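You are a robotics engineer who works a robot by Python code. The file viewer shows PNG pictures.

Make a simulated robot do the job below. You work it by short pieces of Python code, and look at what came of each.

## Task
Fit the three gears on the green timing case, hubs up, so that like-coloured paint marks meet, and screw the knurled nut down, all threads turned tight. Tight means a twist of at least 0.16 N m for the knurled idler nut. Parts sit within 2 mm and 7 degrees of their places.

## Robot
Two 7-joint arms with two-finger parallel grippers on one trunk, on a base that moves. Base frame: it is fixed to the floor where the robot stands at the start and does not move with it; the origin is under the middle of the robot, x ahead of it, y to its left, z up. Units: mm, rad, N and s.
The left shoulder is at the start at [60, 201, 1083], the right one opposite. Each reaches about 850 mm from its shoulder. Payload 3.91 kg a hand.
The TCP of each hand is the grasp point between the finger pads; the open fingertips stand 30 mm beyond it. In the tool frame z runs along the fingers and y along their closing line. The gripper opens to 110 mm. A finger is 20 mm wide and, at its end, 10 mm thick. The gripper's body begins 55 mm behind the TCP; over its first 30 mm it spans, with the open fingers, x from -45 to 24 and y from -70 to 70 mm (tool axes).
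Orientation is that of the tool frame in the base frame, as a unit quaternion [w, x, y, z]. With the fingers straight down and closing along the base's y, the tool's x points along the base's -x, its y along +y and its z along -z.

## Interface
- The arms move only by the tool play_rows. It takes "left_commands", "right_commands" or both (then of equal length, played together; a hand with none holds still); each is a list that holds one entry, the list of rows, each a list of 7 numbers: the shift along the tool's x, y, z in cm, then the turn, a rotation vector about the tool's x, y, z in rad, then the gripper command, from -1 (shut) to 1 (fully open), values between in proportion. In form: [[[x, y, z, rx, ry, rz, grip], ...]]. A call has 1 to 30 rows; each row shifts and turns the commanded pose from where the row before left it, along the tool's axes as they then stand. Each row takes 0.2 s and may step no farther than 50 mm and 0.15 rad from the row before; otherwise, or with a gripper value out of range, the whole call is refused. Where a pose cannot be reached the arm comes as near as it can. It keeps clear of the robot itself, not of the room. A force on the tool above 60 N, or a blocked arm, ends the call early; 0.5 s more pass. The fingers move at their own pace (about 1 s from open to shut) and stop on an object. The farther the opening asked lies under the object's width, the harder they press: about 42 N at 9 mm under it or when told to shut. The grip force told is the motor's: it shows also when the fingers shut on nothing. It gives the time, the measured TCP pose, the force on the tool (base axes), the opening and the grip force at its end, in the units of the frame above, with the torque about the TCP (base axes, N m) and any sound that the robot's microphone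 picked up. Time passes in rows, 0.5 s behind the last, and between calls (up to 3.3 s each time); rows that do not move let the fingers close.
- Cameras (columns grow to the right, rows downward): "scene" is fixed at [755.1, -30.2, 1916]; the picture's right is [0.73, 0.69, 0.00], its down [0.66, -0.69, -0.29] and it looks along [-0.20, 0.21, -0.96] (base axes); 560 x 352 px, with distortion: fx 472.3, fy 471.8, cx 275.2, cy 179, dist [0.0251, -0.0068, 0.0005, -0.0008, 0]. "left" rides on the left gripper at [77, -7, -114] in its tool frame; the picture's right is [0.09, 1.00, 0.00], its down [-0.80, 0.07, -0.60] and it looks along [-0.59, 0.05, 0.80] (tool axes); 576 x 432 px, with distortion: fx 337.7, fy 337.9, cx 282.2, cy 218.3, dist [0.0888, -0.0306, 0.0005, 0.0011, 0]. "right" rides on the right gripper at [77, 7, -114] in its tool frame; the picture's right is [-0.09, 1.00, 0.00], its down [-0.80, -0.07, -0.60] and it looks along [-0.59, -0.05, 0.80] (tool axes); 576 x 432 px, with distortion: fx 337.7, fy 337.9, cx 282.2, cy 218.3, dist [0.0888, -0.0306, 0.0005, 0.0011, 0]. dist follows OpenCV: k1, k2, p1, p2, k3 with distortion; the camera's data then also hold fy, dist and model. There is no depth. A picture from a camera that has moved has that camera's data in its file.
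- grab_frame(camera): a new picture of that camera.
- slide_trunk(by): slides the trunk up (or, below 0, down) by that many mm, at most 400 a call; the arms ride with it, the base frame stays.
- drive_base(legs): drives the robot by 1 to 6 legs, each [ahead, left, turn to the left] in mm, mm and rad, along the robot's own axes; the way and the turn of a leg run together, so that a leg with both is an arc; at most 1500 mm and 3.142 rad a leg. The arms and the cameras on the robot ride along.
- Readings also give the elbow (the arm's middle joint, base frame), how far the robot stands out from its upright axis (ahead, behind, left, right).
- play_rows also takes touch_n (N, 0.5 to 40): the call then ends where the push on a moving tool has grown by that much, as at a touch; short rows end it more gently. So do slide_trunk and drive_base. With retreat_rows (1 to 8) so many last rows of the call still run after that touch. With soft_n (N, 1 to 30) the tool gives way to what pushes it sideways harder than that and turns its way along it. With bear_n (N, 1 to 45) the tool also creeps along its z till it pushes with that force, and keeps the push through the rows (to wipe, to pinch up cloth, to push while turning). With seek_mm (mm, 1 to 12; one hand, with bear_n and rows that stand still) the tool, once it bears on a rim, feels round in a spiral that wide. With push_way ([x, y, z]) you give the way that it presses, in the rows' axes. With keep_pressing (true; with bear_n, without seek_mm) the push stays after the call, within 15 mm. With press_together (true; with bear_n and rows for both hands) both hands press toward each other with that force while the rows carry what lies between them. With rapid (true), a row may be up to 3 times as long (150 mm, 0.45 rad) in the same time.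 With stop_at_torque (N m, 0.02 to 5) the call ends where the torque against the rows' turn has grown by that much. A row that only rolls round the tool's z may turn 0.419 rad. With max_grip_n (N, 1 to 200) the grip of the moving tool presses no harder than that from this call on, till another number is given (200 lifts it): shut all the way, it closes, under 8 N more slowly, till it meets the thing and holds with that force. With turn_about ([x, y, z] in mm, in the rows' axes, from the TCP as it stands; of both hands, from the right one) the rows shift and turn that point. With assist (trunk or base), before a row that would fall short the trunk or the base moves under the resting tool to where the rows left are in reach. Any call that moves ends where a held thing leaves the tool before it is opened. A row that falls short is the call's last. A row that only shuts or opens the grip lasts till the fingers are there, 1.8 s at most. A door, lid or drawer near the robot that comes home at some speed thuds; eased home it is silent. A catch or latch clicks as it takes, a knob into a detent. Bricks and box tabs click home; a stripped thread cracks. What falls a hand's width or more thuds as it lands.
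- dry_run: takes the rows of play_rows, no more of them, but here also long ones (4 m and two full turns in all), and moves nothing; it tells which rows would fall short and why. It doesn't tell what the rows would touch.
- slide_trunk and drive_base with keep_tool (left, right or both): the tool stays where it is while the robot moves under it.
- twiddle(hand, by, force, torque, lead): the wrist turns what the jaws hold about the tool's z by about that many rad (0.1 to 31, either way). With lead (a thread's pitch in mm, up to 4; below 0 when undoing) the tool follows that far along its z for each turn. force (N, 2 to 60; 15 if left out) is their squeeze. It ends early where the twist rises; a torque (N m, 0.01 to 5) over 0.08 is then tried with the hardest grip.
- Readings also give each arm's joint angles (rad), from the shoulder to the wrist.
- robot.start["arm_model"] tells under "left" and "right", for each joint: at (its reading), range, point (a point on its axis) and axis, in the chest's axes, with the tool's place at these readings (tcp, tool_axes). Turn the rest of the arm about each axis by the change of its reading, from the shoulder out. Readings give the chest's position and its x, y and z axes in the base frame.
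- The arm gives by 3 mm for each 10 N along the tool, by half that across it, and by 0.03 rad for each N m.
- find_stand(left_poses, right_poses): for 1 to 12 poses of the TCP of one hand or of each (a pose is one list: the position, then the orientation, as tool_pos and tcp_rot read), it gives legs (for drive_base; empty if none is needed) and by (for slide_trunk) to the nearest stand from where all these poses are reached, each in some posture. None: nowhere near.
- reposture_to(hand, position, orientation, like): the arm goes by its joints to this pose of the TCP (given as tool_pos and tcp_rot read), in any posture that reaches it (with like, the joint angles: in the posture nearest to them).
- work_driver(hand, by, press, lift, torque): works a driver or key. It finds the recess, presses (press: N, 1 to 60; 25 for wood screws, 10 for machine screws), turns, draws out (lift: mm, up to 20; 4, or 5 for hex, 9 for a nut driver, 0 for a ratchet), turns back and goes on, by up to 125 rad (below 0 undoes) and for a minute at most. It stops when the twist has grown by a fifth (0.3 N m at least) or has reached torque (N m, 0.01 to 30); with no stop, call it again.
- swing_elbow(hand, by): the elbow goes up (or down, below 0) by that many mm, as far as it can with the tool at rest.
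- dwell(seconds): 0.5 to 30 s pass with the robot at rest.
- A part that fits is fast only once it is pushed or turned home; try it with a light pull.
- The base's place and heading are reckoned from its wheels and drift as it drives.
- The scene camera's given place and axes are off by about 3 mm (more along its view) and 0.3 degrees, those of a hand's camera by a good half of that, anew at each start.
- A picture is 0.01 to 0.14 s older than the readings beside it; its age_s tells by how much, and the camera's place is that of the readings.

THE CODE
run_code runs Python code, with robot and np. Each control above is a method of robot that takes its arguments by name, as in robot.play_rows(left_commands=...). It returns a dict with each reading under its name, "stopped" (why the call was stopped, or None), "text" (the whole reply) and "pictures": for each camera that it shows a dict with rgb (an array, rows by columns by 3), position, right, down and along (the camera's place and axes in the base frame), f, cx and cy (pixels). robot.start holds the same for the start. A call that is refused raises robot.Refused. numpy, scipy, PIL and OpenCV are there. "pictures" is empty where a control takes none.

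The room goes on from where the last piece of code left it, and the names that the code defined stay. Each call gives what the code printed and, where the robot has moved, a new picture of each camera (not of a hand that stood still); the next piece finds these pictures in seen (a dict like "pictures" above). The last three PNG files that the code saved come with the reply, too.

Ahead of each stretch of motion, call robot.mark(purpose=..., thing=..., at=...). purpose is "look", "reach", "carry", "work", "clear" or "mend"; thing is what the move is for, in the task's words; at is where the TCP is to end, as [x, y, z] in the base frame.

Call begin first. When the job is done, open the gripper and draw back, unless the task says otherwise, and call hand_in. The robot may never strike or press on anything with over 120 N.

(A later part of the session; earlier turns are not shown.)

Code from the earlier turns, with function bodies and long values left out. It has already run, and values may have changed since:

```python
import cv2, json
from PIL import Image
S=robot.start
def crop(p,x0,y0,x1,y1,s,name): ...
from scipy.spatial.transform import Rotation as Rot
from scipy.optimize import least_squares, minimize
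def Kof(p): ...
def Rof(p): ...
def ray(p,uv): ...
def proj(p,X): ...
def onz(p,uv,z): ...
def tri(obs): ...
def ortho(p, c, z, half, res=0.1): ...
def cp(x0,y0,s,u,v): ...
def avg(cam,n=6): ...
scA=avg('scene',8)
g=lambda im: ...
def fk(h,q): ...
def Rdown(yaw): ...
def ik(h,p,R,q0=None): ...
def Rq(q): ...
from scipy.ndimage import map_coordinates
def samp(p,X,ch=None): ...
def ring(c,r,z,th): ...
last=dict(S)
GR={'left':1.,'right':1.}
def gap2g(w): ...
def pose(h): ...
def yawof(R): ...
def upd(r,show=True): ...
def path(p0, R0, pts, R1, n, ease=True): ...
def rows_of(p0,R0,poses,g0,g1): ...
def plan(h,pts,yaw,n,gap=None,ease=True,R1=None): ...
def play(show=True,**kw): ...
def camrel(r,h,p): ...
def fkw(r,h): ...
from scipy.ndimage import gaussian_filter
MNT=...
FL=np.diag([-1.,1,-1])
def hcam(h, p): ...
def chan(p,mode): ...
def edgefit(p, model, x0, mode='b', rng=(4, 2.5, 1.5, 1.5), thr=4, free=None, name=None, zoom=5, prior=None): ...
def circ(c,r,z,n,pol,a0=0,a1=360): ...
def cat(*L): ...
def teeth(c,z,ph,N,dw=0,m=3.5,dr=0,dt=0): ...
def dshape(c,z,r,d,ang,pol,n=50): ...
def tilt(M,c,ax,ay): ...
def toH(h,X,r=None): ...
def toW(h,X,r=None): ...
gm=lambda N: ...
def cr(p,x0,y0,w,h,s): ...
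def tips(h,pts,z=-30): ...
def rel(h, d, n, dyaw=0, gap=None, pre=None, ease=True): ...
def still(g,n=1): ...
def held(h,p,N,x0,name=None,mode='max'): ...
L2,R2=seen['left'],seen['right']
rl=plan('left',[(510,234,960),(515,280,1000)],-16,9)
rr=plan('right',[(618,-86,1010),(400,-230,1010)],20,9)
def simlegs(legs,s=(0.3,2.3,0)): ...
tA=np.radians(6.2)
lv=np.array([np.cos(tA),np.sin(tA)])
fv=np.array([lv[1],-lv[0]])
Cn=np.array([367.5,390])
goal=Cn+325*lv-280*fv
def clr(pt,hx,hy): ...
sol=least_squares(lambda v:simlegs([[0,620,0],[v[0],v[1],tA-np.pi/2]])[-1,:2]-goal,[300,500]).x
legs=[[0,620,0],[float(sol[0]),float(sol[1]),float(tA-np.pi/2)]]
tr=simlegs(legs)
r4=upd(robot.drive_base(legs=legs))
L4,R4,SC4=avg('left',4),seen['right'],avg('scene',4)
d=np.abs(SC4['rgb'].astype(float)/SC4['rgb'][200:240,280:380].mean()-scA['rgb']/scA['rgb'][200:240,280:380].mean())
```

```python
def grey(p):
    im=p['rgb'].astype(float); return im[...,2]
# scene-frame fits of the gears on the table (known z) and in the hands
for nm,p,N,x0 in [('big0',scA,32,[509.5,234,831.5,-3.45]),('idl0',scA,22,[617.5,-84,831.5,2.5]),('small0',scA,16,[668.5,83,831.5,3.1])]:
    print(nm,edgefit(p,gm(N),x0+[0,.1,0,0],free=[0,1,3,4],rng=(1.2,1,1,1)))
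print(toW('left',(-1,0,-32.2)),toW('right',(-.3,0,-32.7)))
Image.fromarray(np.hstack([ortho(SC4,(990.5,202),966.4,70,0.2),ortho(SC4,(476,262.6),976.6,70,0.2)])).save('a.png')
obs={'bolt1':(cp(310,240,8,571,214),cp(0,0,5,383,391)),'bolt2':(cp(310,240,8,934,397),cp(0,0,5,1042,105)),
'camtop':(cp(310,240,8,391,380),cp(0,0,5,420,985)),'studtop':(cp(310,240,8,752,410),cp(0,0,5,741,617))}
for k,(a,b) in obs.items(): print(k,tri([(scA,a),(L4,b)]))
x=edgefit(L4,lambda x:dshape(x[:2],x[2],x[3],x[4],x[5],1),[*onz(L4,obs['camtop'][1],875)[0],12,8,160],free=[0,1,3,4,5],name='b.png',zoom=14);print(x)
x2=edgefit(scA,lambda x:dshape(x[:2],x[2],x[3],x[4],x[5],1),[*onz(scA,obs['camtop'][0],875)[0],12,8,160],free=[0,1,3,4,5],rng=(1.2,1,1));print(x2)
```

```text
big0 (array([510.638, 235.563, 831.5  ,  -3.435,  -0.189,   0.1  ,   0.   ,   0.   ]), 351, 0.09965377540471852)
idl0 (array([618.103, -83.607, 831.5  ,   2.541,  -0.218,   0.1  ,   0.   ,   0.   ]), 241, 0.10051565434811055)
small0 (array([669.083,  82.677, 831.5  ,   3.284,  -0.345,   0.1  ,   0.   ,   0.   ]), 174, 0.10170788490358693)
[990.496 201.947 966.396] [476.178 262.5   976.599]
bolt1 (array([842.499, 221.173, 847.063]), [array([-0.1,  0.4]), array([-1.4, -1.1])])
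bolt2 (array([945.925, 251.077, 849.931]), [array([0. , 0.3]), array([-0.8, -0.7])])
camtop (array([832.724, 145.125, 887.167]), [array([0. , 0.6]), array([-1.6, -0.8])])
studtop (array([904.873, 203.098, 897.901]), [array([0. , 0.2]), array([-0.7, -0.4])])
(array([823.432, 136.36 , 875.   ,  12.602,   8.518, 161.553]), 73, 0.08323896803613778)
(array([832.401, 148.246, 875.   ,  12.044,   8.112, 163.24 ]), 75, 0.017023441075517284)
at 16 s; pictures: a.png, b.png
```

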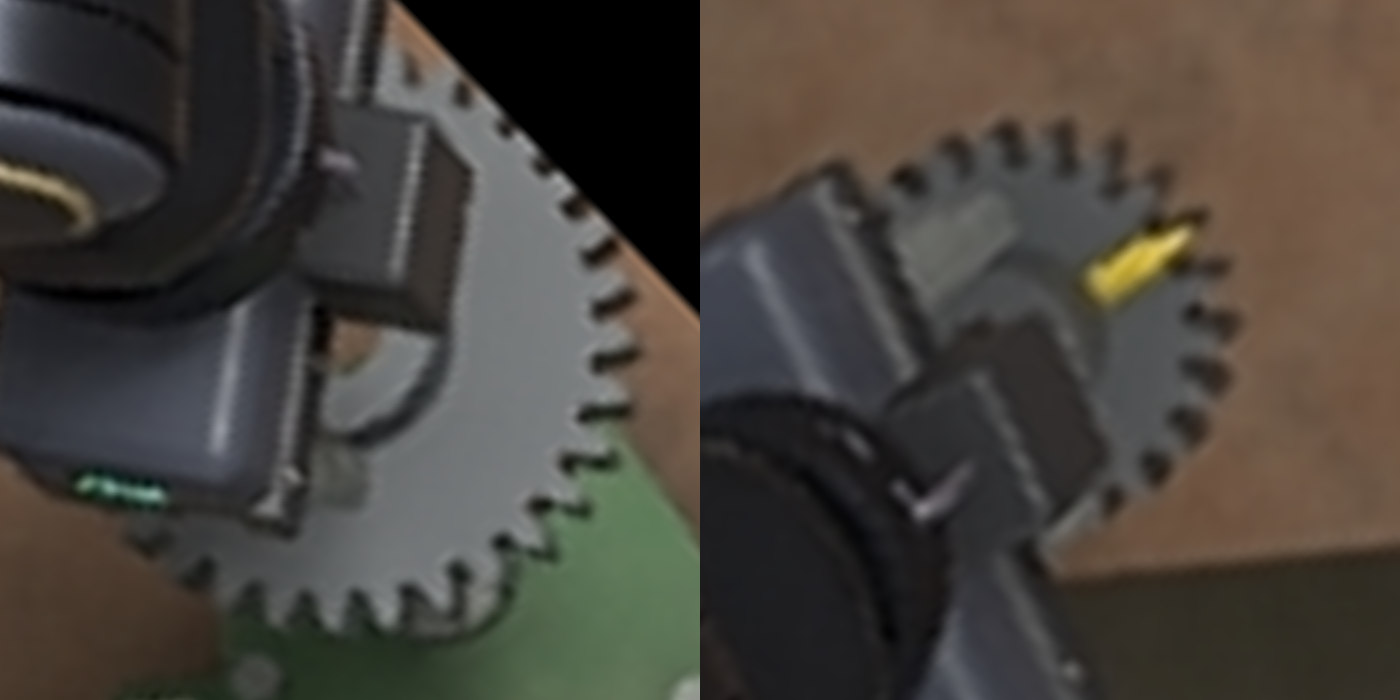

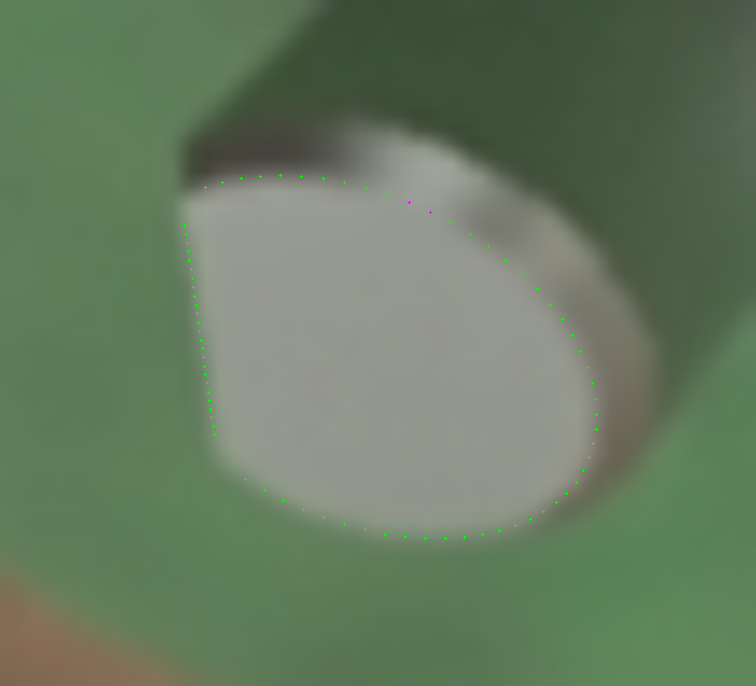

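```python
def wcam(h,p,r=None):
    r=r or last; q=dict(p); R=Rq(r[h+'_tcp_rot']); t=np.array(r[h+'_tool_pos'])
    for k,v in MNT[h].items(): q[k]=R@np.array(v)
    q['position']=q['position']+t; return q
def sector(N,x0,a0,a1):
    A=gm(N)(np.array(x0,float))[0]; an=(np.degrees(np.arctan2(A[:,1]-x0[1],A[:,0]-x0[0]))-a0)%360; k=an<(a1-a0)
    return lambda x:tuple(v[k] for v in gm(N)(x))
x0=[993,207,966.4,-99.33-13.41,-.2,.1,0,0]; print(edgefit(SC4,sector(32,x0,150,300),x0,free=[0,1,3],rng=(1.5,1,1,1),name='a.png',zoom=12))
x0=[476,266,976.6,-63.6+22.75,-.2,.1,0,0]; print(edgefit(SC4,sector(22,x0,-140,30),x0,free=[0,1,3],rng=(1.5,1,1,1),name='b.png',zoom=12))
```

```text
(array([ 993.671,  204.977,  966.4  , -113.102,   -0.2  ,    0.1  ,    0.   ,    0.   ]), 136, 0.1022690418087842)
(array([477.781, 269.935, 976.6  , -41.612,  -0.2  ,   0.1  ,   0.   ,   0.   ]), 106, 0.11050825558902816)
at 16 s; pictures: a.png, b.png
```

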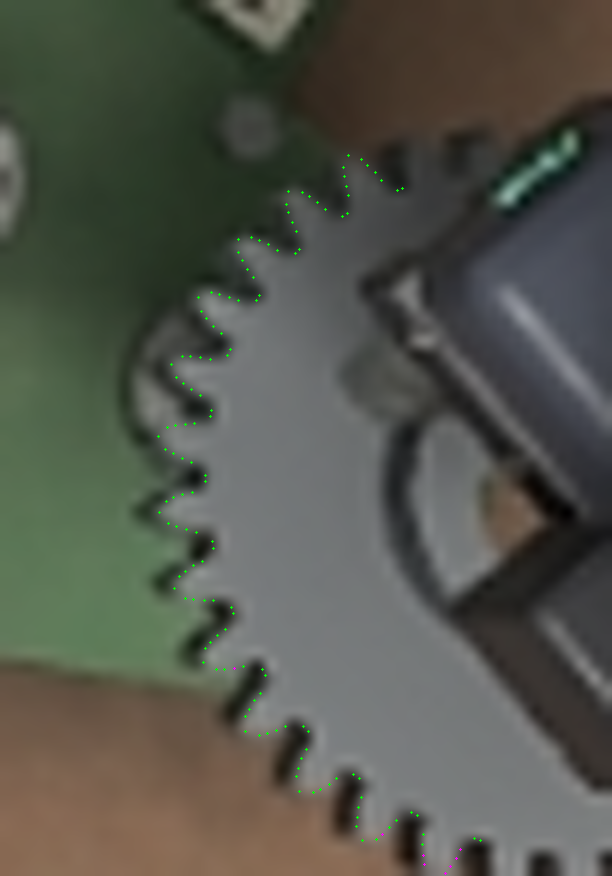

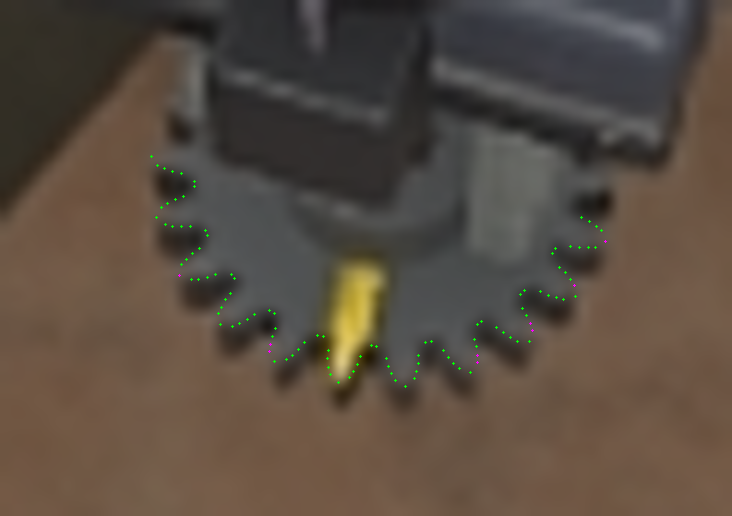

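```python
Rz=Rot.from_euler('z',np.radians(0.48)).as_matrix()
def scam(p):
    q=dict(p)
    for k in ('right','down','along'): q[k]=Rz@np.array(scA[k])
    q['position']=Rz@(scA['position']-np.array([993.67,204.98,0]))+np.array([990.5,201.95,0]); return q
sA=scam(scA); l4=wcam('left',L4,r4)
obs['camtop']=(proj(scA,[832.401,148.246,875])[0],proj(L4,[823.432,136.36,875])[0])
for k,(a,b) in obs.items(): print(k,tri([(sA,a),(l4,b)]))
cm=lambda a0,a1:(lambda x:circ(x[:2],x[3],x[2],60,1,a0,a1))
col={}
for k,uv in [('cam',cp(310,240,8,371,391)),('idl',cp(310,240,8,717,421)),('crank',cp(310,240,8,926,579))]:
    x=edgefit(sA,cm(150,350),[*onz(sA,uv,858)[0],18],free=[0,1,3],rng=(1.2,1,1));print(k,x);col[k]=x[0]
x=edgefit(l4,cm(-50,140),[*onz(l4,cp(0,0,5,510,880),858)[0],18],free=[0,1,3],rng=(2,1.2,1),name='a.png',zoom=10);print(x)
print('camcollar',tri([(sA,proj(sA,col['cam'][:3])[0]),(l4,proj(l4,x[0][:3])[0])]))
x=edgefit(l4,cm(80,195),[*onz(l4,cp(0,0,5,825,490),858)[0],18],free=[0,1],rng=(3,1.2,1));print(x)
print('idlcollar',tri([(sA,proj(sA,col['idl'][:3])[0]),(l4,proj(l4,x[0][:3])[0])]))
for a,b in (('cam','idl'),('idl','crank')):
    d=col[b][:2]-col[a][:2];print(a,b,np.linalg.norm(d),np.degrees(np.arctan2(d[1],d[0])))
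print(edgefit(l4,lambda x:dshape(x[:2],x[2],x[3],x[4],x[5],1),[*onz(l4,obs['camtop'][1],885)[0],12,8,160],free=[0,1,3,4,5]))
print(edgefit(sA,lambda x:dshape(x[:2],x[2],x[3],x[4],x[5],1),[*onz(sA,cp(310,240,8,963,568),885)[0],9,6,-32],free=[0,1,3,4,5],rng=(1.2,1,1),name='b.png',zoom=20))
print(edgefit(hcam('left',L4),lambda x:dshape(x[:2],x[2],x[3],x[4],x[5],0),[-1,0,-16.2,14.2,9.6,-99.2],rng=(1.5,1,1),name='c.png',zoom=10,mode='g'))
```

```text
bolt1 (array([838.954, 218.944, 842.302]), [array([ 0. , -0.1]), array([0.2, 0.1])])
bolt2 (array([943.386, 249.603, 843.207]), [array([0. , 0.2]), array([-0.5, -0.4])])
camtop (array([829.023, 142.117, 884.948]), [array([0., 0.]), array([-0.1, -0. ])])
studtop (array([901.945, 200.708, 893.619]), [array([-0. , -0.1]), array([0.2, 0.1])])
cam (array([828.992, 140.743, 858.   ,  17.659]), 60, 0.016456902374836962)
idl (array([902.376, 200.09 , 858.   ,  17.73 ]), 60, 0.09273349300099536)
crank (array([968.273, 207.253, 858.   ,  17.86 ]), 60, 0.09874931230711248)
(array([833.82 , 145.88 , 858.   ,  17.506]), 60, 0.08563042154888065)
camcollar (array([829.387, 142.046, 850.868]), [array([-0. , -0.1]), array([0.2, 0.1])])
(array([906.02 , 203.322, 858.   ,  18.   ]), 54, 0.10302713475727035)
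idlcollar (array([903.471, 201.453, 851.232]), [array([0. , 0.1]), array([-0.3, -0.2])])
cam idl 94.37885376757606 38.962966461236036
idl crank 66.2847536551732 6.203505639059547
(array([829.099, 142.126, 885.   ,  12.07 ,   8.148, 161.421]), 73, 0.08006740247076935)
(array([969.386, 208.938, 885.   ,   8.953,   5.182, -29.52 ]), 75, 0.10131241930313203)
(array([ 105.275,    9.067, -198.911,   34.508,   23.351,  -98.545]), 73, 0.09673829171012437)
at 16 s; pictures: a.png, b.png, c.png
```

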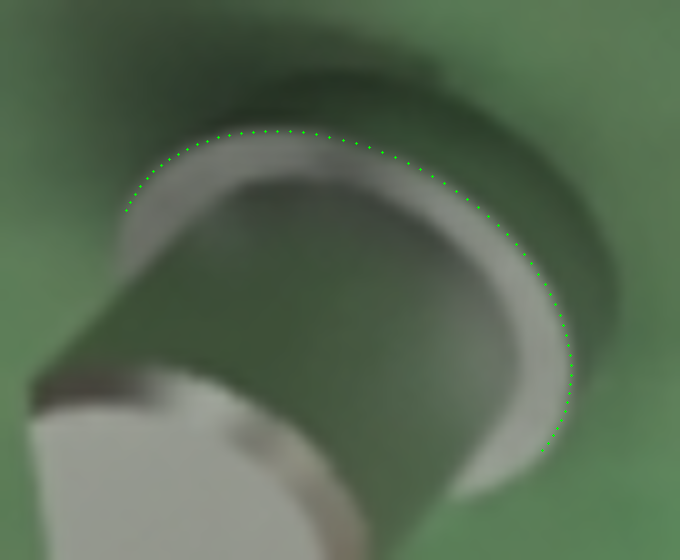

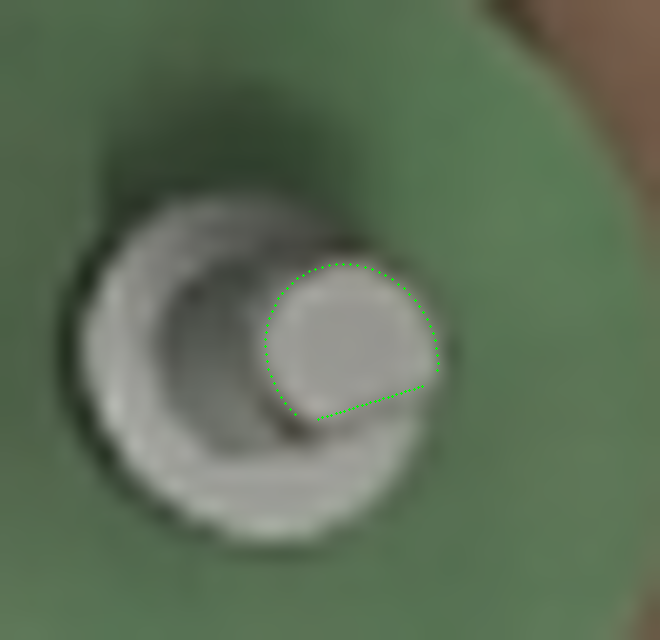

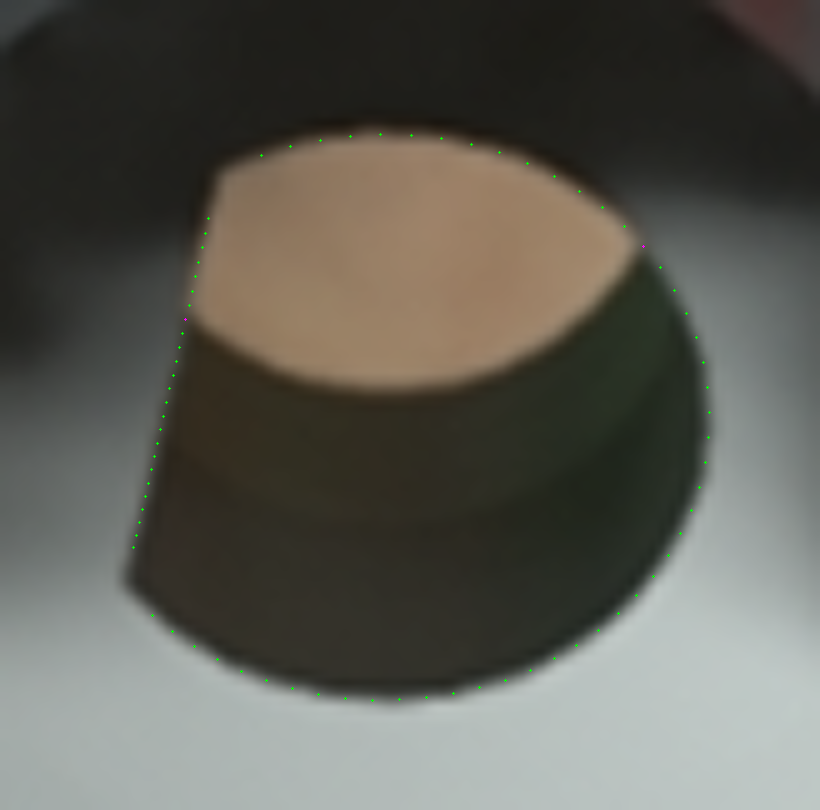

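```python
print(edgefit(hcam('left',L4),lambda x:circ(x[:2],x[3],x[2],40,1,-45,45),[-1,0,-46,14.2],free=[2]))
def tcp_for(c,off,yaw):
    return np.array(c,float)-Rot.from_euler('z',np.radians(yaw)).as_matrix()@np.array(off,float)
t=tcp_for((829.1,142.1,885+7),(-0.9,0.08,-46.2),-99.6);print(t)
robot.mark(purpose='carry',thing='the big gear onto its shaft on the timing case',at=[float(t[0]),float(t[1]),897])
r5=play(left=plan('left',[(t[0],t[1],1000),t],-99.6,9)+still(-1))
```

```text
(array([ -1.   ,   0.   , -45.475,  14.2  ]), 40, 0.08755855394224427)
[828.871 141.226 938.2  ]
stopped: None clock 18.5
left [828.9 141.6 940.4] yaw -99.66 z [ 0.003 -0.003 -1.   ] F [0.3, -0.2, -11.3] M [-0.03, 0.03, 0.03] gap 47.3 41.8
right [ 475.7  262.3 1009.3] yaw -63.60 z [ 0.003 -0.002 -1.   ] F [0.3, -0.1, -5.3] M [-0.01, -0.01, -0.01] gap 37.5 42.1
at 19 s; pictures: scene, left
```

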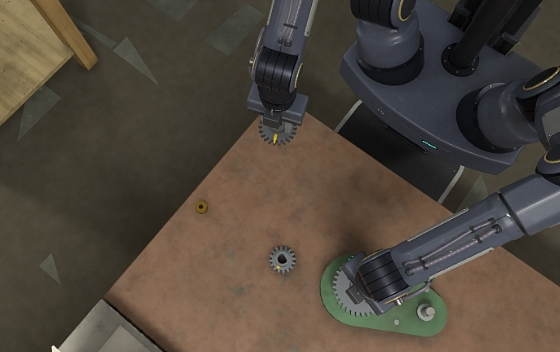

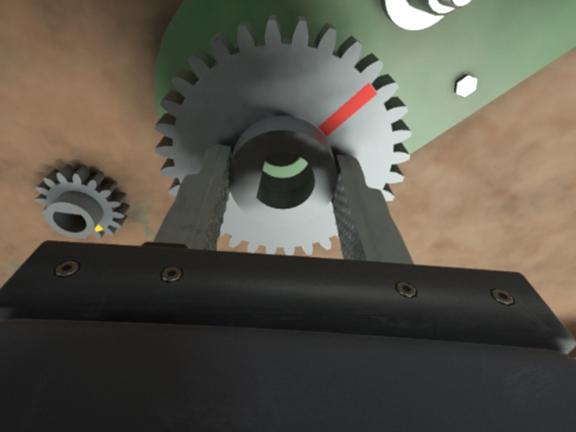

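```python
L5=avg('left',6); h5=hcam('left',L5); l5=wcam('left',L5,r5)
print(held('left',L5,32,[-1,0,-32.2,-13.4,-.05,.1,0,0]))
c=toH('left',onz(sA,proj(scA,[669.083,82.677,831.5]),831.5)[0]);print('small exp',c)
x0=[*c,3.76+99.66,-.05,.1,0,0]
xs=edgefit(h5,sector(16,x0,20,250),x0,free=[0,1,2,3],mode='b',name='b.png',zoom=8);print(xs,toW('left',xs[0][:3]))
c=toH('left',(903.3,201.4,851));print('collar exp',c)
x=edgefit(h5,cm(-110,20),[*c,18],free=[0,1]);print(x)
c=toH('left',(829.1,142.1,885));print('shaft exp',c)
x=edgefit(h5,lambda x:circ(x[:2],x[3],x[2],40,-1,-45,65),[*c,12],free=[0,1],mode='g',name='a.png',zoom=14);print(x)
crop(L5,240,130,330,220,10,'c.png')
```

```text
(array([ -0.994,   0.029, -32.156, -13.394,  -0.103,   0.1  ,   0.217,  -0.356]), 224, 0.09562156045695898)
small exp [  90.633 -149.144 -108.679]
(array([  90.845, -150.895, -108.842,  103.578,   -0.05 ,    0.1  ,    0.   ,    0.   ]), 111, 0.09701885576560278) [665.187  77.016 831.332]
collar exp [-71.662  63.043 -89.408]
(array([-72.154,  61.917, -89.408,  18.   ]), 39, 0.09678425766838888)
shaft exp [ -0.669  -0.056 -55.399]
(array([ -0.228,  -0.82 , -55.399,  12.   ]), 39, 0.1210437783822869)
at 19 s; pictures: b.png, a.png, c.png
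```

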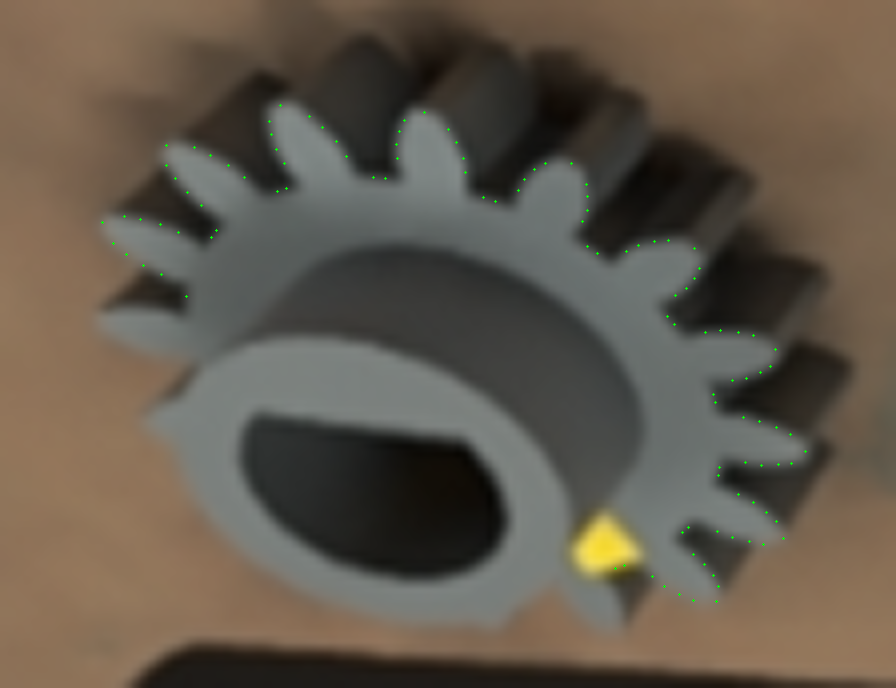

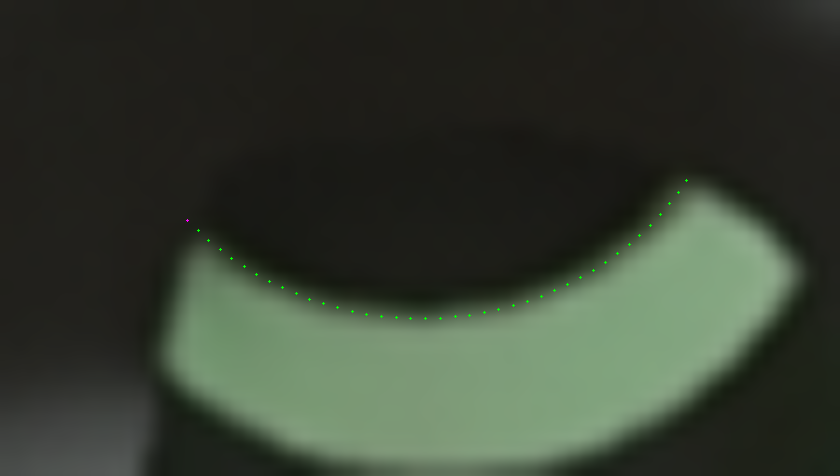

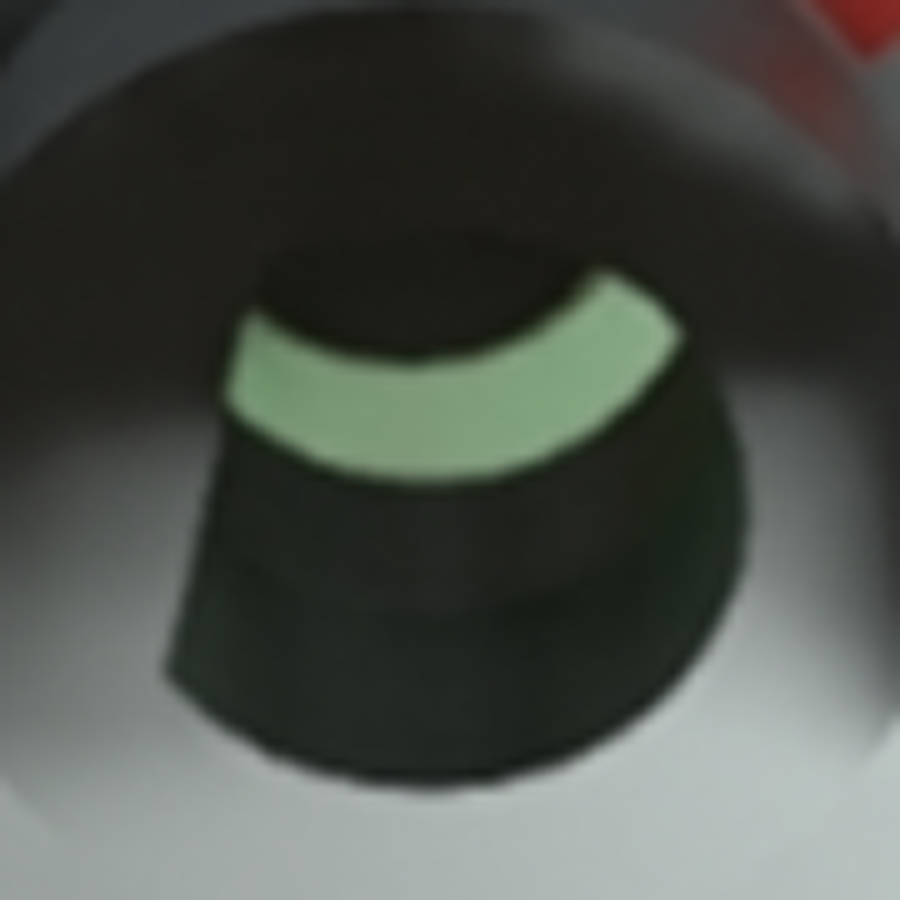

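```python
def down(h,dxy,dz,dyaw=0,step=4.5):
    p,R=pose(h); q=p+R@FL@np.array([dxy[0],dxy[1],0]); R1=R@Rot.from_euler('z',-np.radians(dyaw)).as_matrix()
    n=int(np.ceil(dz/step)); return rows_of(p,R,[(q-[0,0,dz*(i+1)/n],R1) for i in range(n)],GR[h],GR[h])
r6=play(left=down('left',(0.2,-0.9),46.5),touch_n=15); print(r6['text'][-300:])
```

```text
stopped: None clock 21.0
left [828.8 140.8 896.8] yaw -99.66 z [ 0.005 -0.003 -1.   ] F [3.3, -0.5, 1.5] M [0.14, -0.04, -0.02] gap 47.3 42.1
right [ 475.5  264.1 1009.3] yaw -63.60 z [ 0.003 -0.002 -1.   ] F [0.1, -0.1, -4.8] M [-0.01, 0.01, 0.0] gap 37.5 42.4
n about the tool's z of: [3.491, -3.665]
trunk travel left (down, up): [-526.0, 64.0]
robot x, y, heading: [656.3, 683.4, -1.461]
stands out: [610.0, 287.0, 294.0, 379.0]
chest position: [655.0, 680.9, 1081.3]
chest axes: [[0.1139, -0.9935, -0.0024], [0.9935, 0.1139, 0.0002], [0.0001, -0.0024, 1.0]]
at 21 s; pictures: scene, left
```

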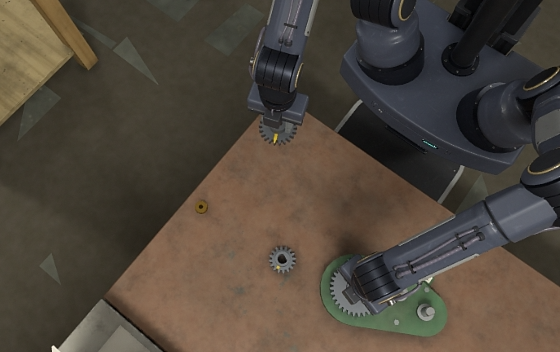

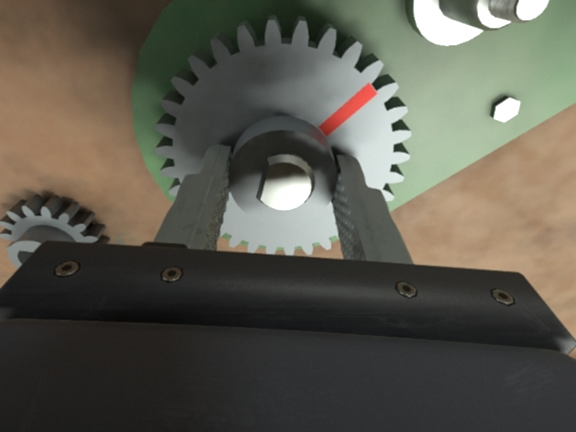

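```python
L6=seen['left']; h6=hcam('left',L6)
print(held('left',L6,32,[-1,0,-32.2,-13.4,-.05,.1,0,0]))
print('collar',edgefit(h6,cm(-130,30),[-72.2,62.8,-46,18],free=[0,1,2]))
c=xs[0]; ds=edgefit(h5,lambda x:cat(dshape(x[:2],x[2],x[3],x[4],x[5],-1),circ(x[:2],x[6],x[2],30,1,90,200)),[c[0],c[1],c[2]+16,11.2,7,170,17],free=[1,2,3,4,5,6]);print(ds)
robot.mark(purpose='clear',thing='the big gear',at=[829,141,945])
p,R=pose('left'); gO=gap2g(62)
ps=path(p,R,[(p[0],p[1],1010),(665.3,77.5,975),(665.3,77.5,915)],Rdown(np.radians(-90)),11)
play(left=still(gO),show=False)
robot.mark(purpose='reach',thing='the small gear',at=[665.3,77.5,864])
r7=play(left=rows_of(p-[0,0,0],R,ps,gO,gO)+still(gO))
```

```text
(array([ -1.037,   0.027, -32.108, -13.417,  -0.088,   0.1  ,   0.207,  -0.249]), 241, 0.09686483957414728)
collar (array([-72.461,  62.782, -45.999,  18.   ]), 40, 0.10054488446532178)
(array([  90.845, -150.99 ,  -92.769,   11.104,    6.968,  174.212,   16.747]), 105, 0.09359420383590557)
stopped: None clock 25.5
left [665.6  78.  910.7] yaw -89.76 z [-0.003  0.003 -1.   ] F [-0.4, 0.2, -0.8] M [0.01, -0.01, -0.01] gap 62.4 0.0
right [ 473.2  263.9 1009.6] yaw -63.60 z [ 0.003 -0.002 -1.   ] F [-0.3, 0.0, -5.6] M [-0.03, 0.01, -0.01] gap 37.5 42.0
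at 25 s; pictures: scene, left
```

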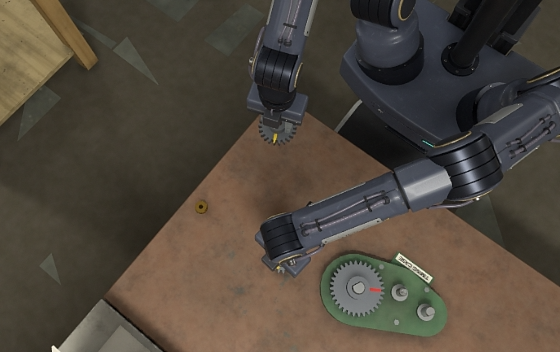

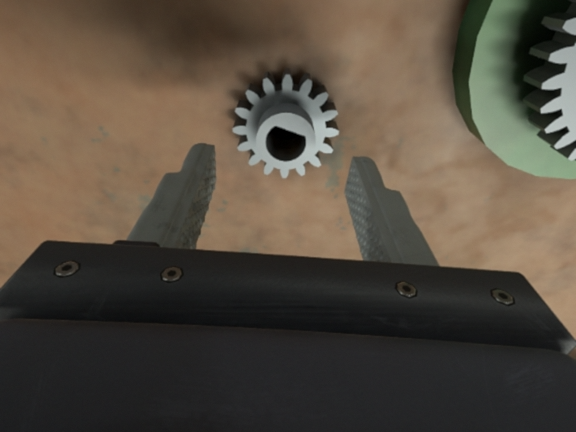

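```python
L7=avg('left',4); h7=hcam('left',L7); SC7=avg('scene',6)
c=toH('left',(665.3,77.5,831.4))
xs=edgefit(h7,gm(16),[*c,3.9+89.76,-.05,.1,0,0],mode='max',name='a.png',zoom=8);print(xs,toW('left',xs[0][:3]))
c=xs[0]; ds=edgefit(h7,lambda x:cat(dshape(x[:2],x[2],x[3],x[4],x[5],-1),circ(x[:2],x[6],x[2],30,1,120,240)),[c[0],c[1],c[2]+16,11.2,7,164,17],free=[1,2,3,4,5,6]);print(ds)
s7=scam(SC7)
print('big',edgefit(s7,gm(32),[829.2,142,865,38.8+5.625,-.2,.1,0,0],free=[0,1,3,4],rng=(1.2,1,1)))
print('crank',edgefit(s7,lambda x:dshape(x[:2],x[2],x[3],x[4],x[5],1),[969.4,208.9,885,9,5.2,-30],free=[0,1,3,4,5],rng=(1.2,1,1)))
print(last['left_joint angles'])
```

```text
(array([  0.776,   2.013, -79.126,  93.551,  -0.061,   0.082,   0.234,   0.142]), 172, 0.10049269288390675) [667.392  77.456 831.567]
(array([  0.776,   1.903, -63.007,  11.126,   7.037, 164.671,  16.72 ]), 105, 0.0935556036350374)
big (array([829.146, 141.855, 865.   ,  44.404,  -0.196,   0.1  ,   0.   ,   0.   ]), 352, 0.09970689299643389)
crank (array([969.402, 208.945, 885.   ,   8.922,   5.113, -29.42 ]), 75, 0.0982904782155934)
[-0.428, 1.278, 0.03, 0.806, -0.363, 1.23, 0.48]
at 25 s; pictures: a.png
```

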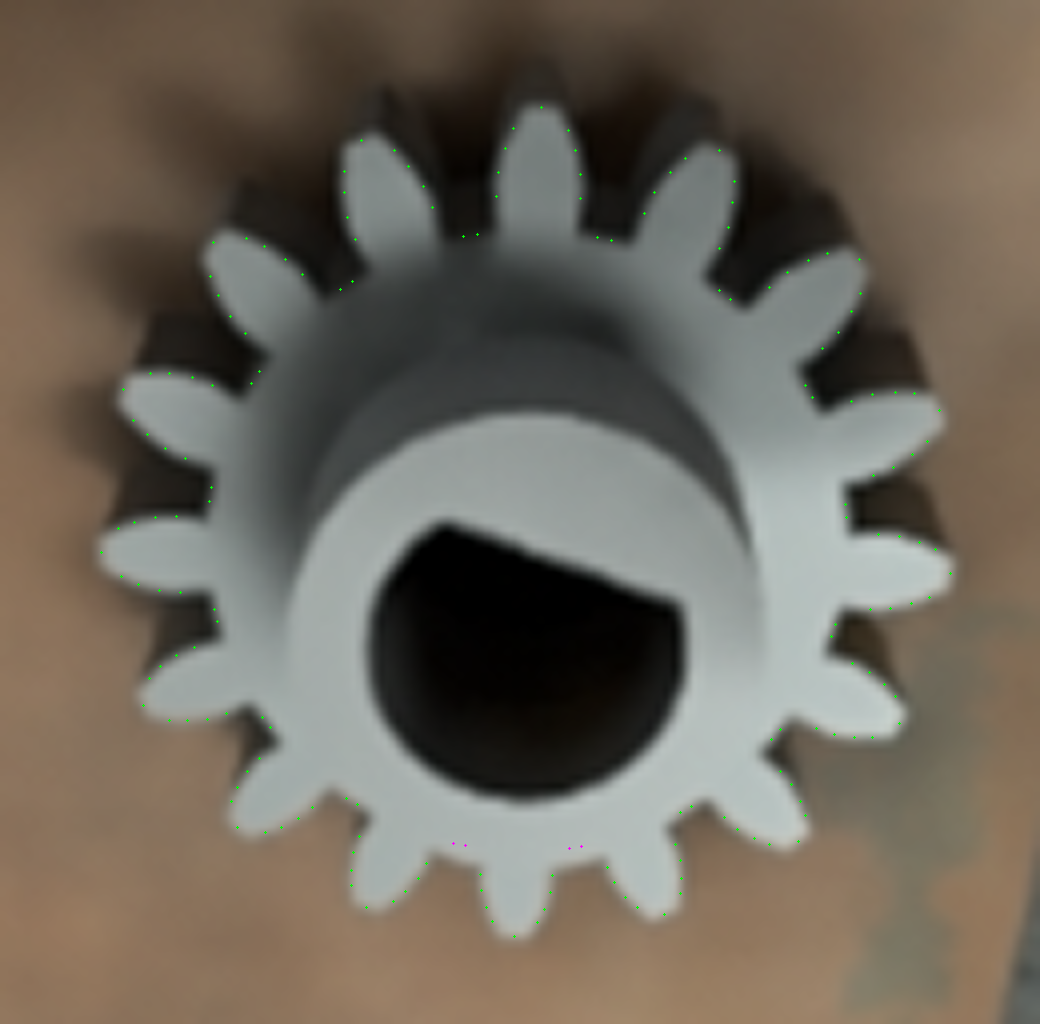

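```python
r8=play(left=rel('left',(.7,2.0,-46.6),4,pre=(.7,2,-15))+still(GR['left'])+still(-1))
assert 31<last['left_finger_gap']<35
robot.mark(purpose='carry',thing='the small gear onto its shaft on the timing case',at=[969.5,208.8,897])
p,R=pose('left')
rl=plan('left',[(p[0],p[1],1020),(760,160,1000),(935,212,985)],-189,18)+still(-1)
print(robot.dry_run(left_commands=[rl])['text'])
r9=play(left=rl)
```

```text
stopped: None clock 27.8
left [667.9  76.3 865.1] yaw -89.84 z [ 0.001  0.004 -1.   ] F [-0.5, 0.5, 0.4] M [0.06, -0.08, -0.02] gap 31.8 41.9
right [ 473.2  263.8 1009.6] yaw -63.60 z [ 0.003 -0.002 -1.   ] F [-0.6, -0.8, -5.5] M [0.0, 0.01, 0.01] gap 37.5 41.6
every row is in reach
stopped: None clock 31.8
left [933.7 214.8 982.1] yaw 170.71 z [-0.006 -0.002 -1.   ] F [-0.2, -0.1, -2.9] M [-0.01, -0.02, -0.02] gap 31.8 42.1
right [ 474.4  264.  1010.2] yaw -63.60 z [ 0.003 -0.002 -1.   ] F [1.1, 0.3, -6.5] M [0.0, -0.02, -0.04] gap 37.5 41.8
at 32 s; pictures: scene, left
```

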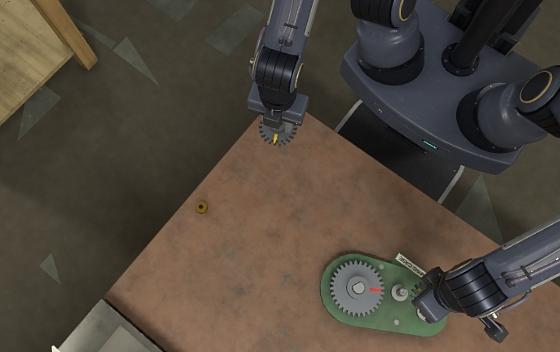

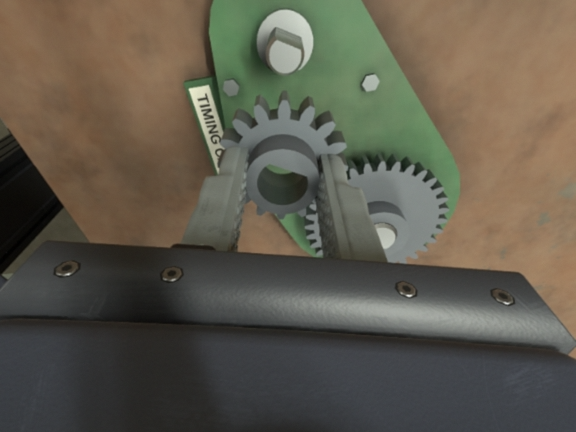

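```python
L9=avg('left',6); h9=hcam('left',L9); l9=wcam('left',L9,r9)
hs=held('left',L9,16,[0,0,-32.5,93.55,-.05,.1,0,0],name='a.png',mode='b');print(hs)
c=hs[0];print(edgefit(h9,lambda x:dshape(x[:2],x[2],x[3],x[4],x[5],0),[c[0],c[1],c[2]+16,11.15,7.05,164.6],free=[0,1,3,4,5],rng=(1.5,1,1)))
x=edgefit(l9,cm(-130,115),[969.5,208.7,851,18],free=[0,1,3]);print('collar',x)
x=edgefit(l9,lambda x:dshape(x[:2],x[2],x[3],x[4],x[5],1),[x[0][0],x[0][1],885,9,5.5,-27],free=[0,1,3,4,5],rng=(1.5,1,1),name='b.png',zoom=16);print('top',x)
x0=[829.2,142,865,44.4,-.05,.1,0,0];print('big',edgefit(l9,sector(32,x0,-130,0),x0,free=[0,1,2,3],rng=(2,1.5,1)))
crop(L9,240,0,330,90,12,'c.png')
```

```text
(array([  0.009,   0.07 , -32.683,  93.49 ,  -0.095,   0.1  ,  -0.157,  -0.392]), 71, 0.09391962459884906)
(array([ -0.007,   0.014, -16.683,  11.323,   7.293, 164.524]), 74, 0.08125318336278922)
collar (array([968.742, 210.413, 851.   ,  18.139]), 60, 0.09366932711505316)
top (array([968.763, 210.484, 885.   ,   9.117,   5.819, -24.042]), 75, 0.04285893308057507)
big (array([828.794, 143.984, 866.74 ,  44.105,  -0.05 ,   0.1  ,   0.   ,   0.   ]), 127, 0.09946446325005816)
at 32 s; pictures: a.png, b.png, c.png
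```

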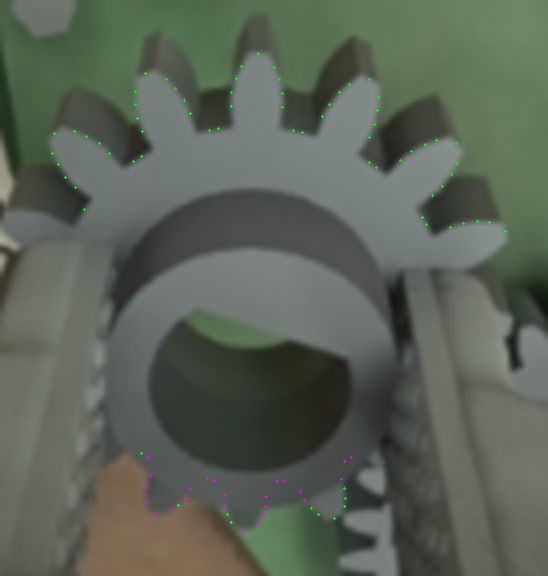

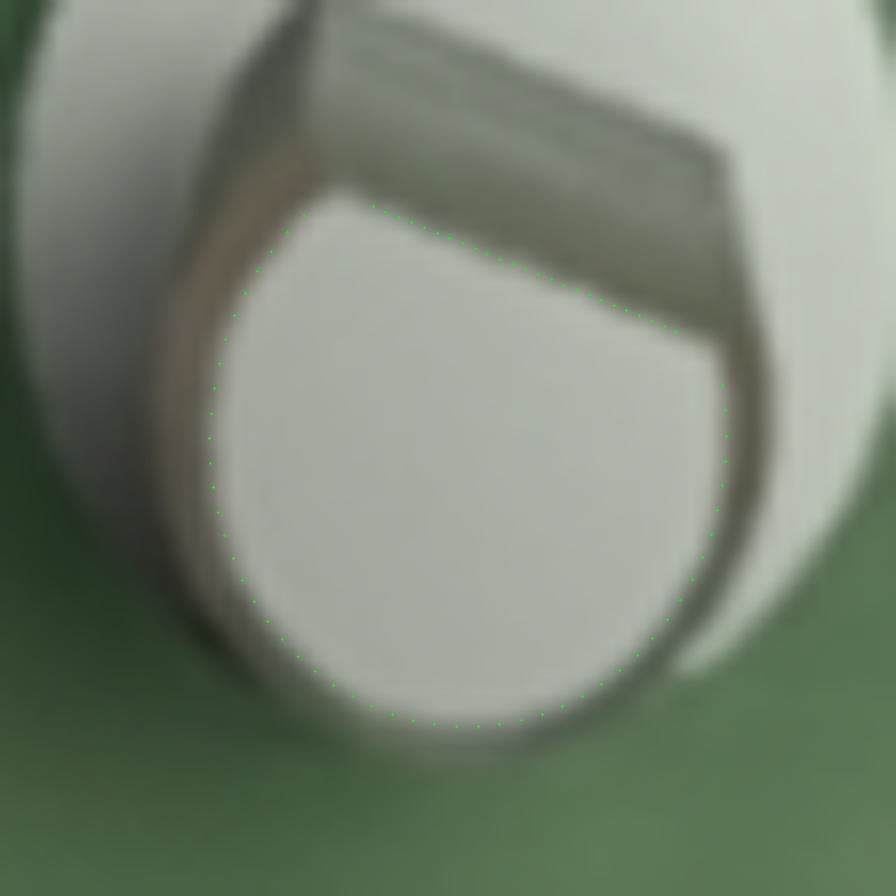

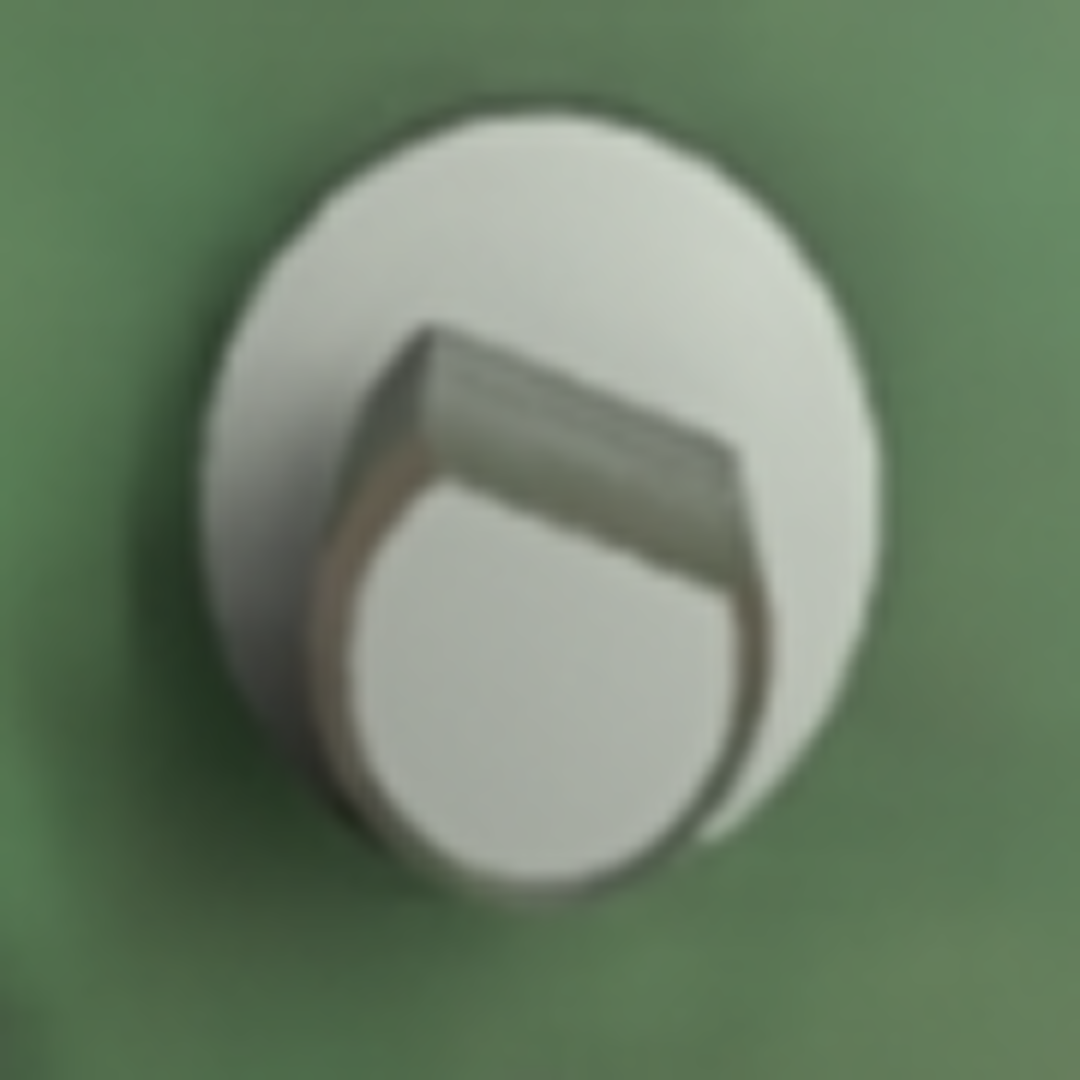

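```python
def hexm(x):
    A=[];B=[]
    for k in range(6):
        a=np.radians(x[4]+60*k);u=np.array([np.cos(a),np.sin(a),0]);v=np.array([-u[1],u[0],0])
        for s in np.linspace(-.35,.35,5): q=np.array(x[:3])+x[3]*(u+s*v);A.append(q);B.append(q+.2*u)
    return np.array(A),np.array(B),np.ones(30)
def fithex(p,c):
    best=min((edgefit(p,hexm,[*c,5.5,a],free=[0,1,3,4],rng=(3,1.5,1,1)) for a in (0,15,30,45)),key=lambda r:(-r[1],r[2]));return best
b2=fithex(l9,onz(l9,(231.5,88),843)[0]);b3=fithex(l9,onz(l9,(371,83),843)[0]);print(b2,b3)
CR9=np.array([968.85,210.45,885])
t=tcp_for((CR9[0],CR9[1],885+7),(0.1,0.03,-46.7),-188.65)
r10=play(left=plan('left',[(t[0],t[1],970),t],-188.65,5)+still(-1))
L10=avg('left',4); l10=wcam('left',L10,r10)
c2=fithex(l10,b2[0][:3]);c3=fithex(l10,b3[0][:3]);print(c2,c3)
sh=((c2[0]-b2[0])[:3]+(c3[0]-b3[0])[:3])/2;print('shift',sh,'shaft in hand',toH('left',CR9+sh))
```

```text
(array([942.461, 251.038, 843.   ,   5.299,   6.65 ]), 30, 0.06360207996749541) (array([937.893, 151.494, 843.   ,   5.367,   6.005]), 30, 0.021244470344307313)
stopped: None clock 33.4
left [971.3 209.  938.6] yaw 171.40 z [ 0.002 -0.002 -1.   ] F [0.8, 1.1, -2.2] M [0.07, 0.02, 0.0] gap 31.8 41.8
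right [ 474.4  264.  1010.2] yaw -63.60 z [ 0.003 -0.002 -1.   ] F [0.3, -0.1, -5.7] M [0.04, 0.02, 0.0] gap 37.5 42.0
(array([943.158, 249.2  , 843.   ,   6.94 ,  69.507]), 17, 0.10331512878353168) (array([938.896, 151.807, 843.   ,   5.344,   6.154]), 30, 0.04865710489571772)
shift [ 0.85  -0.762  0.   ] shaft in hand [  1.8    -0.54  -53.595]
at 33 s; pictures: scene, left
```

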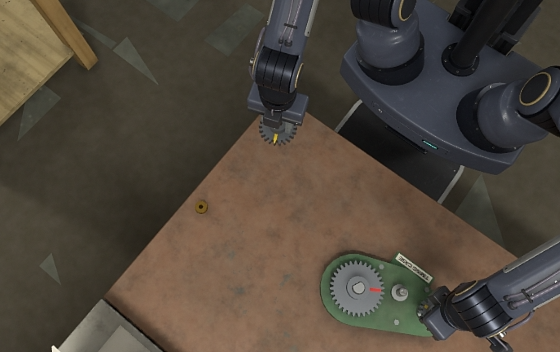

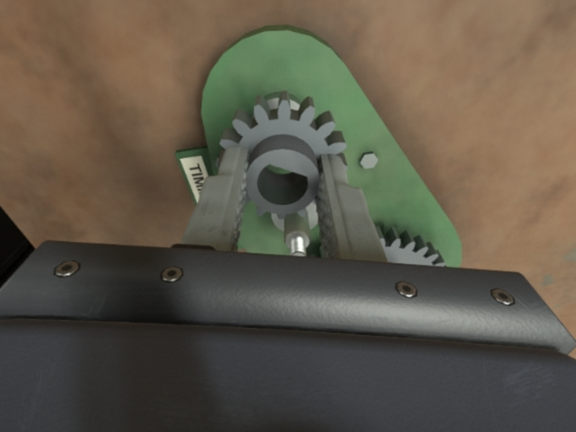

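```python
def align(pa,pb,maskb,z,maska):
    # shift d so that points X (seen in pa) appear at X+d in pb
    f=lambda p:gaussian_filter(np.log(p['rgb'][...,1]+5.)-np.log(p['rgb'][...,0]+5.),1.0)
    A,B=f(pa),f(pb); gy,gx=np.gradient(B); v,u=np.nonzero((np.hypot(gx,gy)>0.015)&maskb)
    X=onz(pb,np.c_[u,v],z); ua=proj(pa,X); k=(ua[:,1]>3)&(ua[:,1]<235)&(ua[:,0]>3)&(ua[:,0]<570); k[k]=maska[ua[k,1].astype(int),ua[k,0].astype(int)]
    X=X[k]; va=map_coordinates(A,ua[k].T[::-1],order=1)
    r=least_squares(lambda d:map_coordinates(B,proj(pb,X+d[:3]).T[::-1],order=1)-va*(1+d[3])-d[4],np.zeros(5)+1e-3,loss='cauchy',f_scale=.02,diff_step=None)
    return r.x,len(X),np.median(abs(r.fun))
M=np.ones((432,576),bool);M[222:]=0;M[85:,215:352]=0;M[165:,165:390]=0;M[140:,165:230]=0;M[:45]=0
Ma=M.copy();Ma[:45]=1;Ma[148:,340:452]=0;Ma[72:,180:222]=0
d=align(l9,l10,M,840,Ma);print(d,toH('left',CR9+d[0][:3]))
print('bolt only',toH('left',CR9+(c3[0]-b3[0])[:3]))
crop(L10,230,80,340,260,7,'a.png')
```

```text
(array([ 0.834,  0.048, -1.857,  0.048,  0.006]), 1652, np.float64(0.0068627485216123316)) [  1.941  -1.342 -55.451]
bolt only [  1.81   -1.626 -53.593]
at 33 s; pictures: a.png
```

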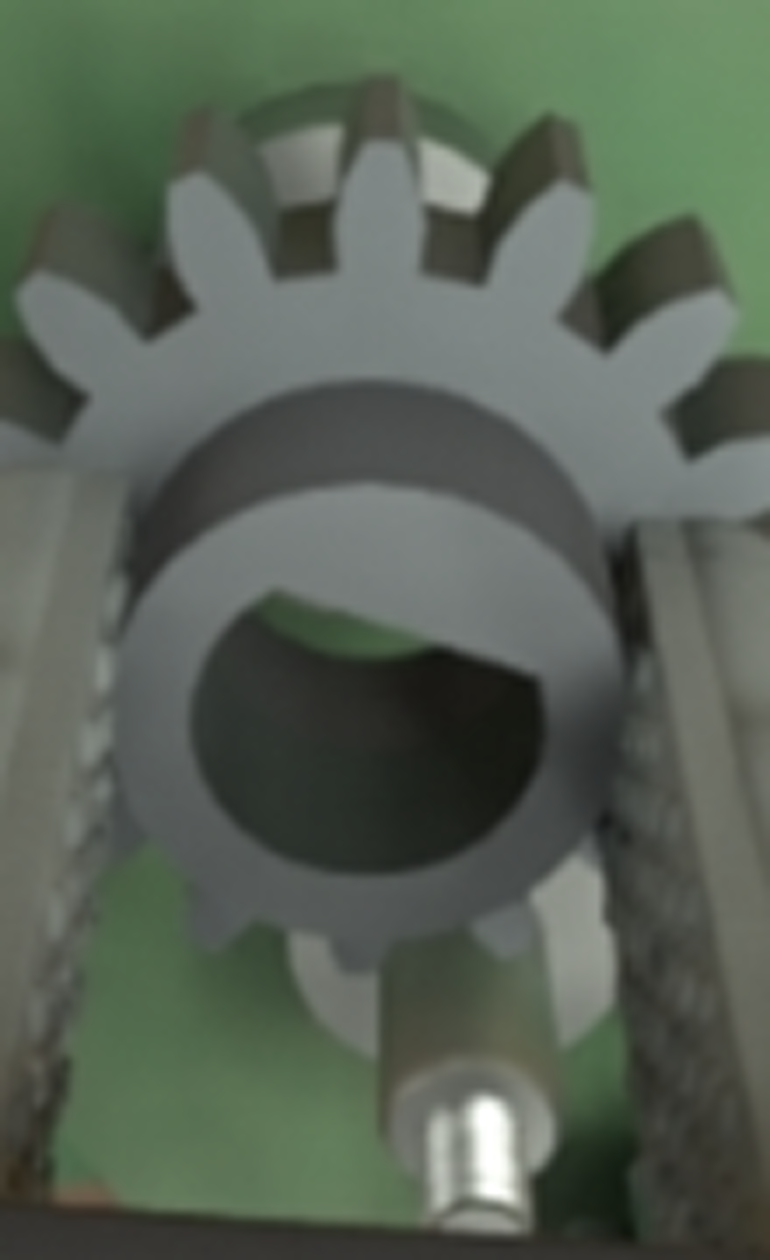

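```python
r11=play(left=down('left',(1.6,-1.3),43.5),touch_n=12)
L11=avg('left',3);print(held('left',L11,16,[0,0,-32.5,93.55,-.05,.1,0,0],mode='b'))
```

```text
stopped: None clock 35.7
left [968.3 210.1 897.6] yaw 171.40 z [ 0. -0. -1.] F [-2.8, 0.4, 0.2] M [0.04, 0.06, 0.01] gap 31.8 41.9
right [ 474.1  264.1 1010.2] yaw -63.60 z [ 0.003 -0.002 -1.   ] F [0.3, -1.1, -5.4] M [0.01, -0.01, 0.02] gap 37.5 42.1
(array([ -0.07 ,   0.044, -32.602,  93.454,  -0.081,   0.1  ,   0.027,  -0.103]), 81, 0.10118027177141964)
at 36 s; pictures: scene, left
```

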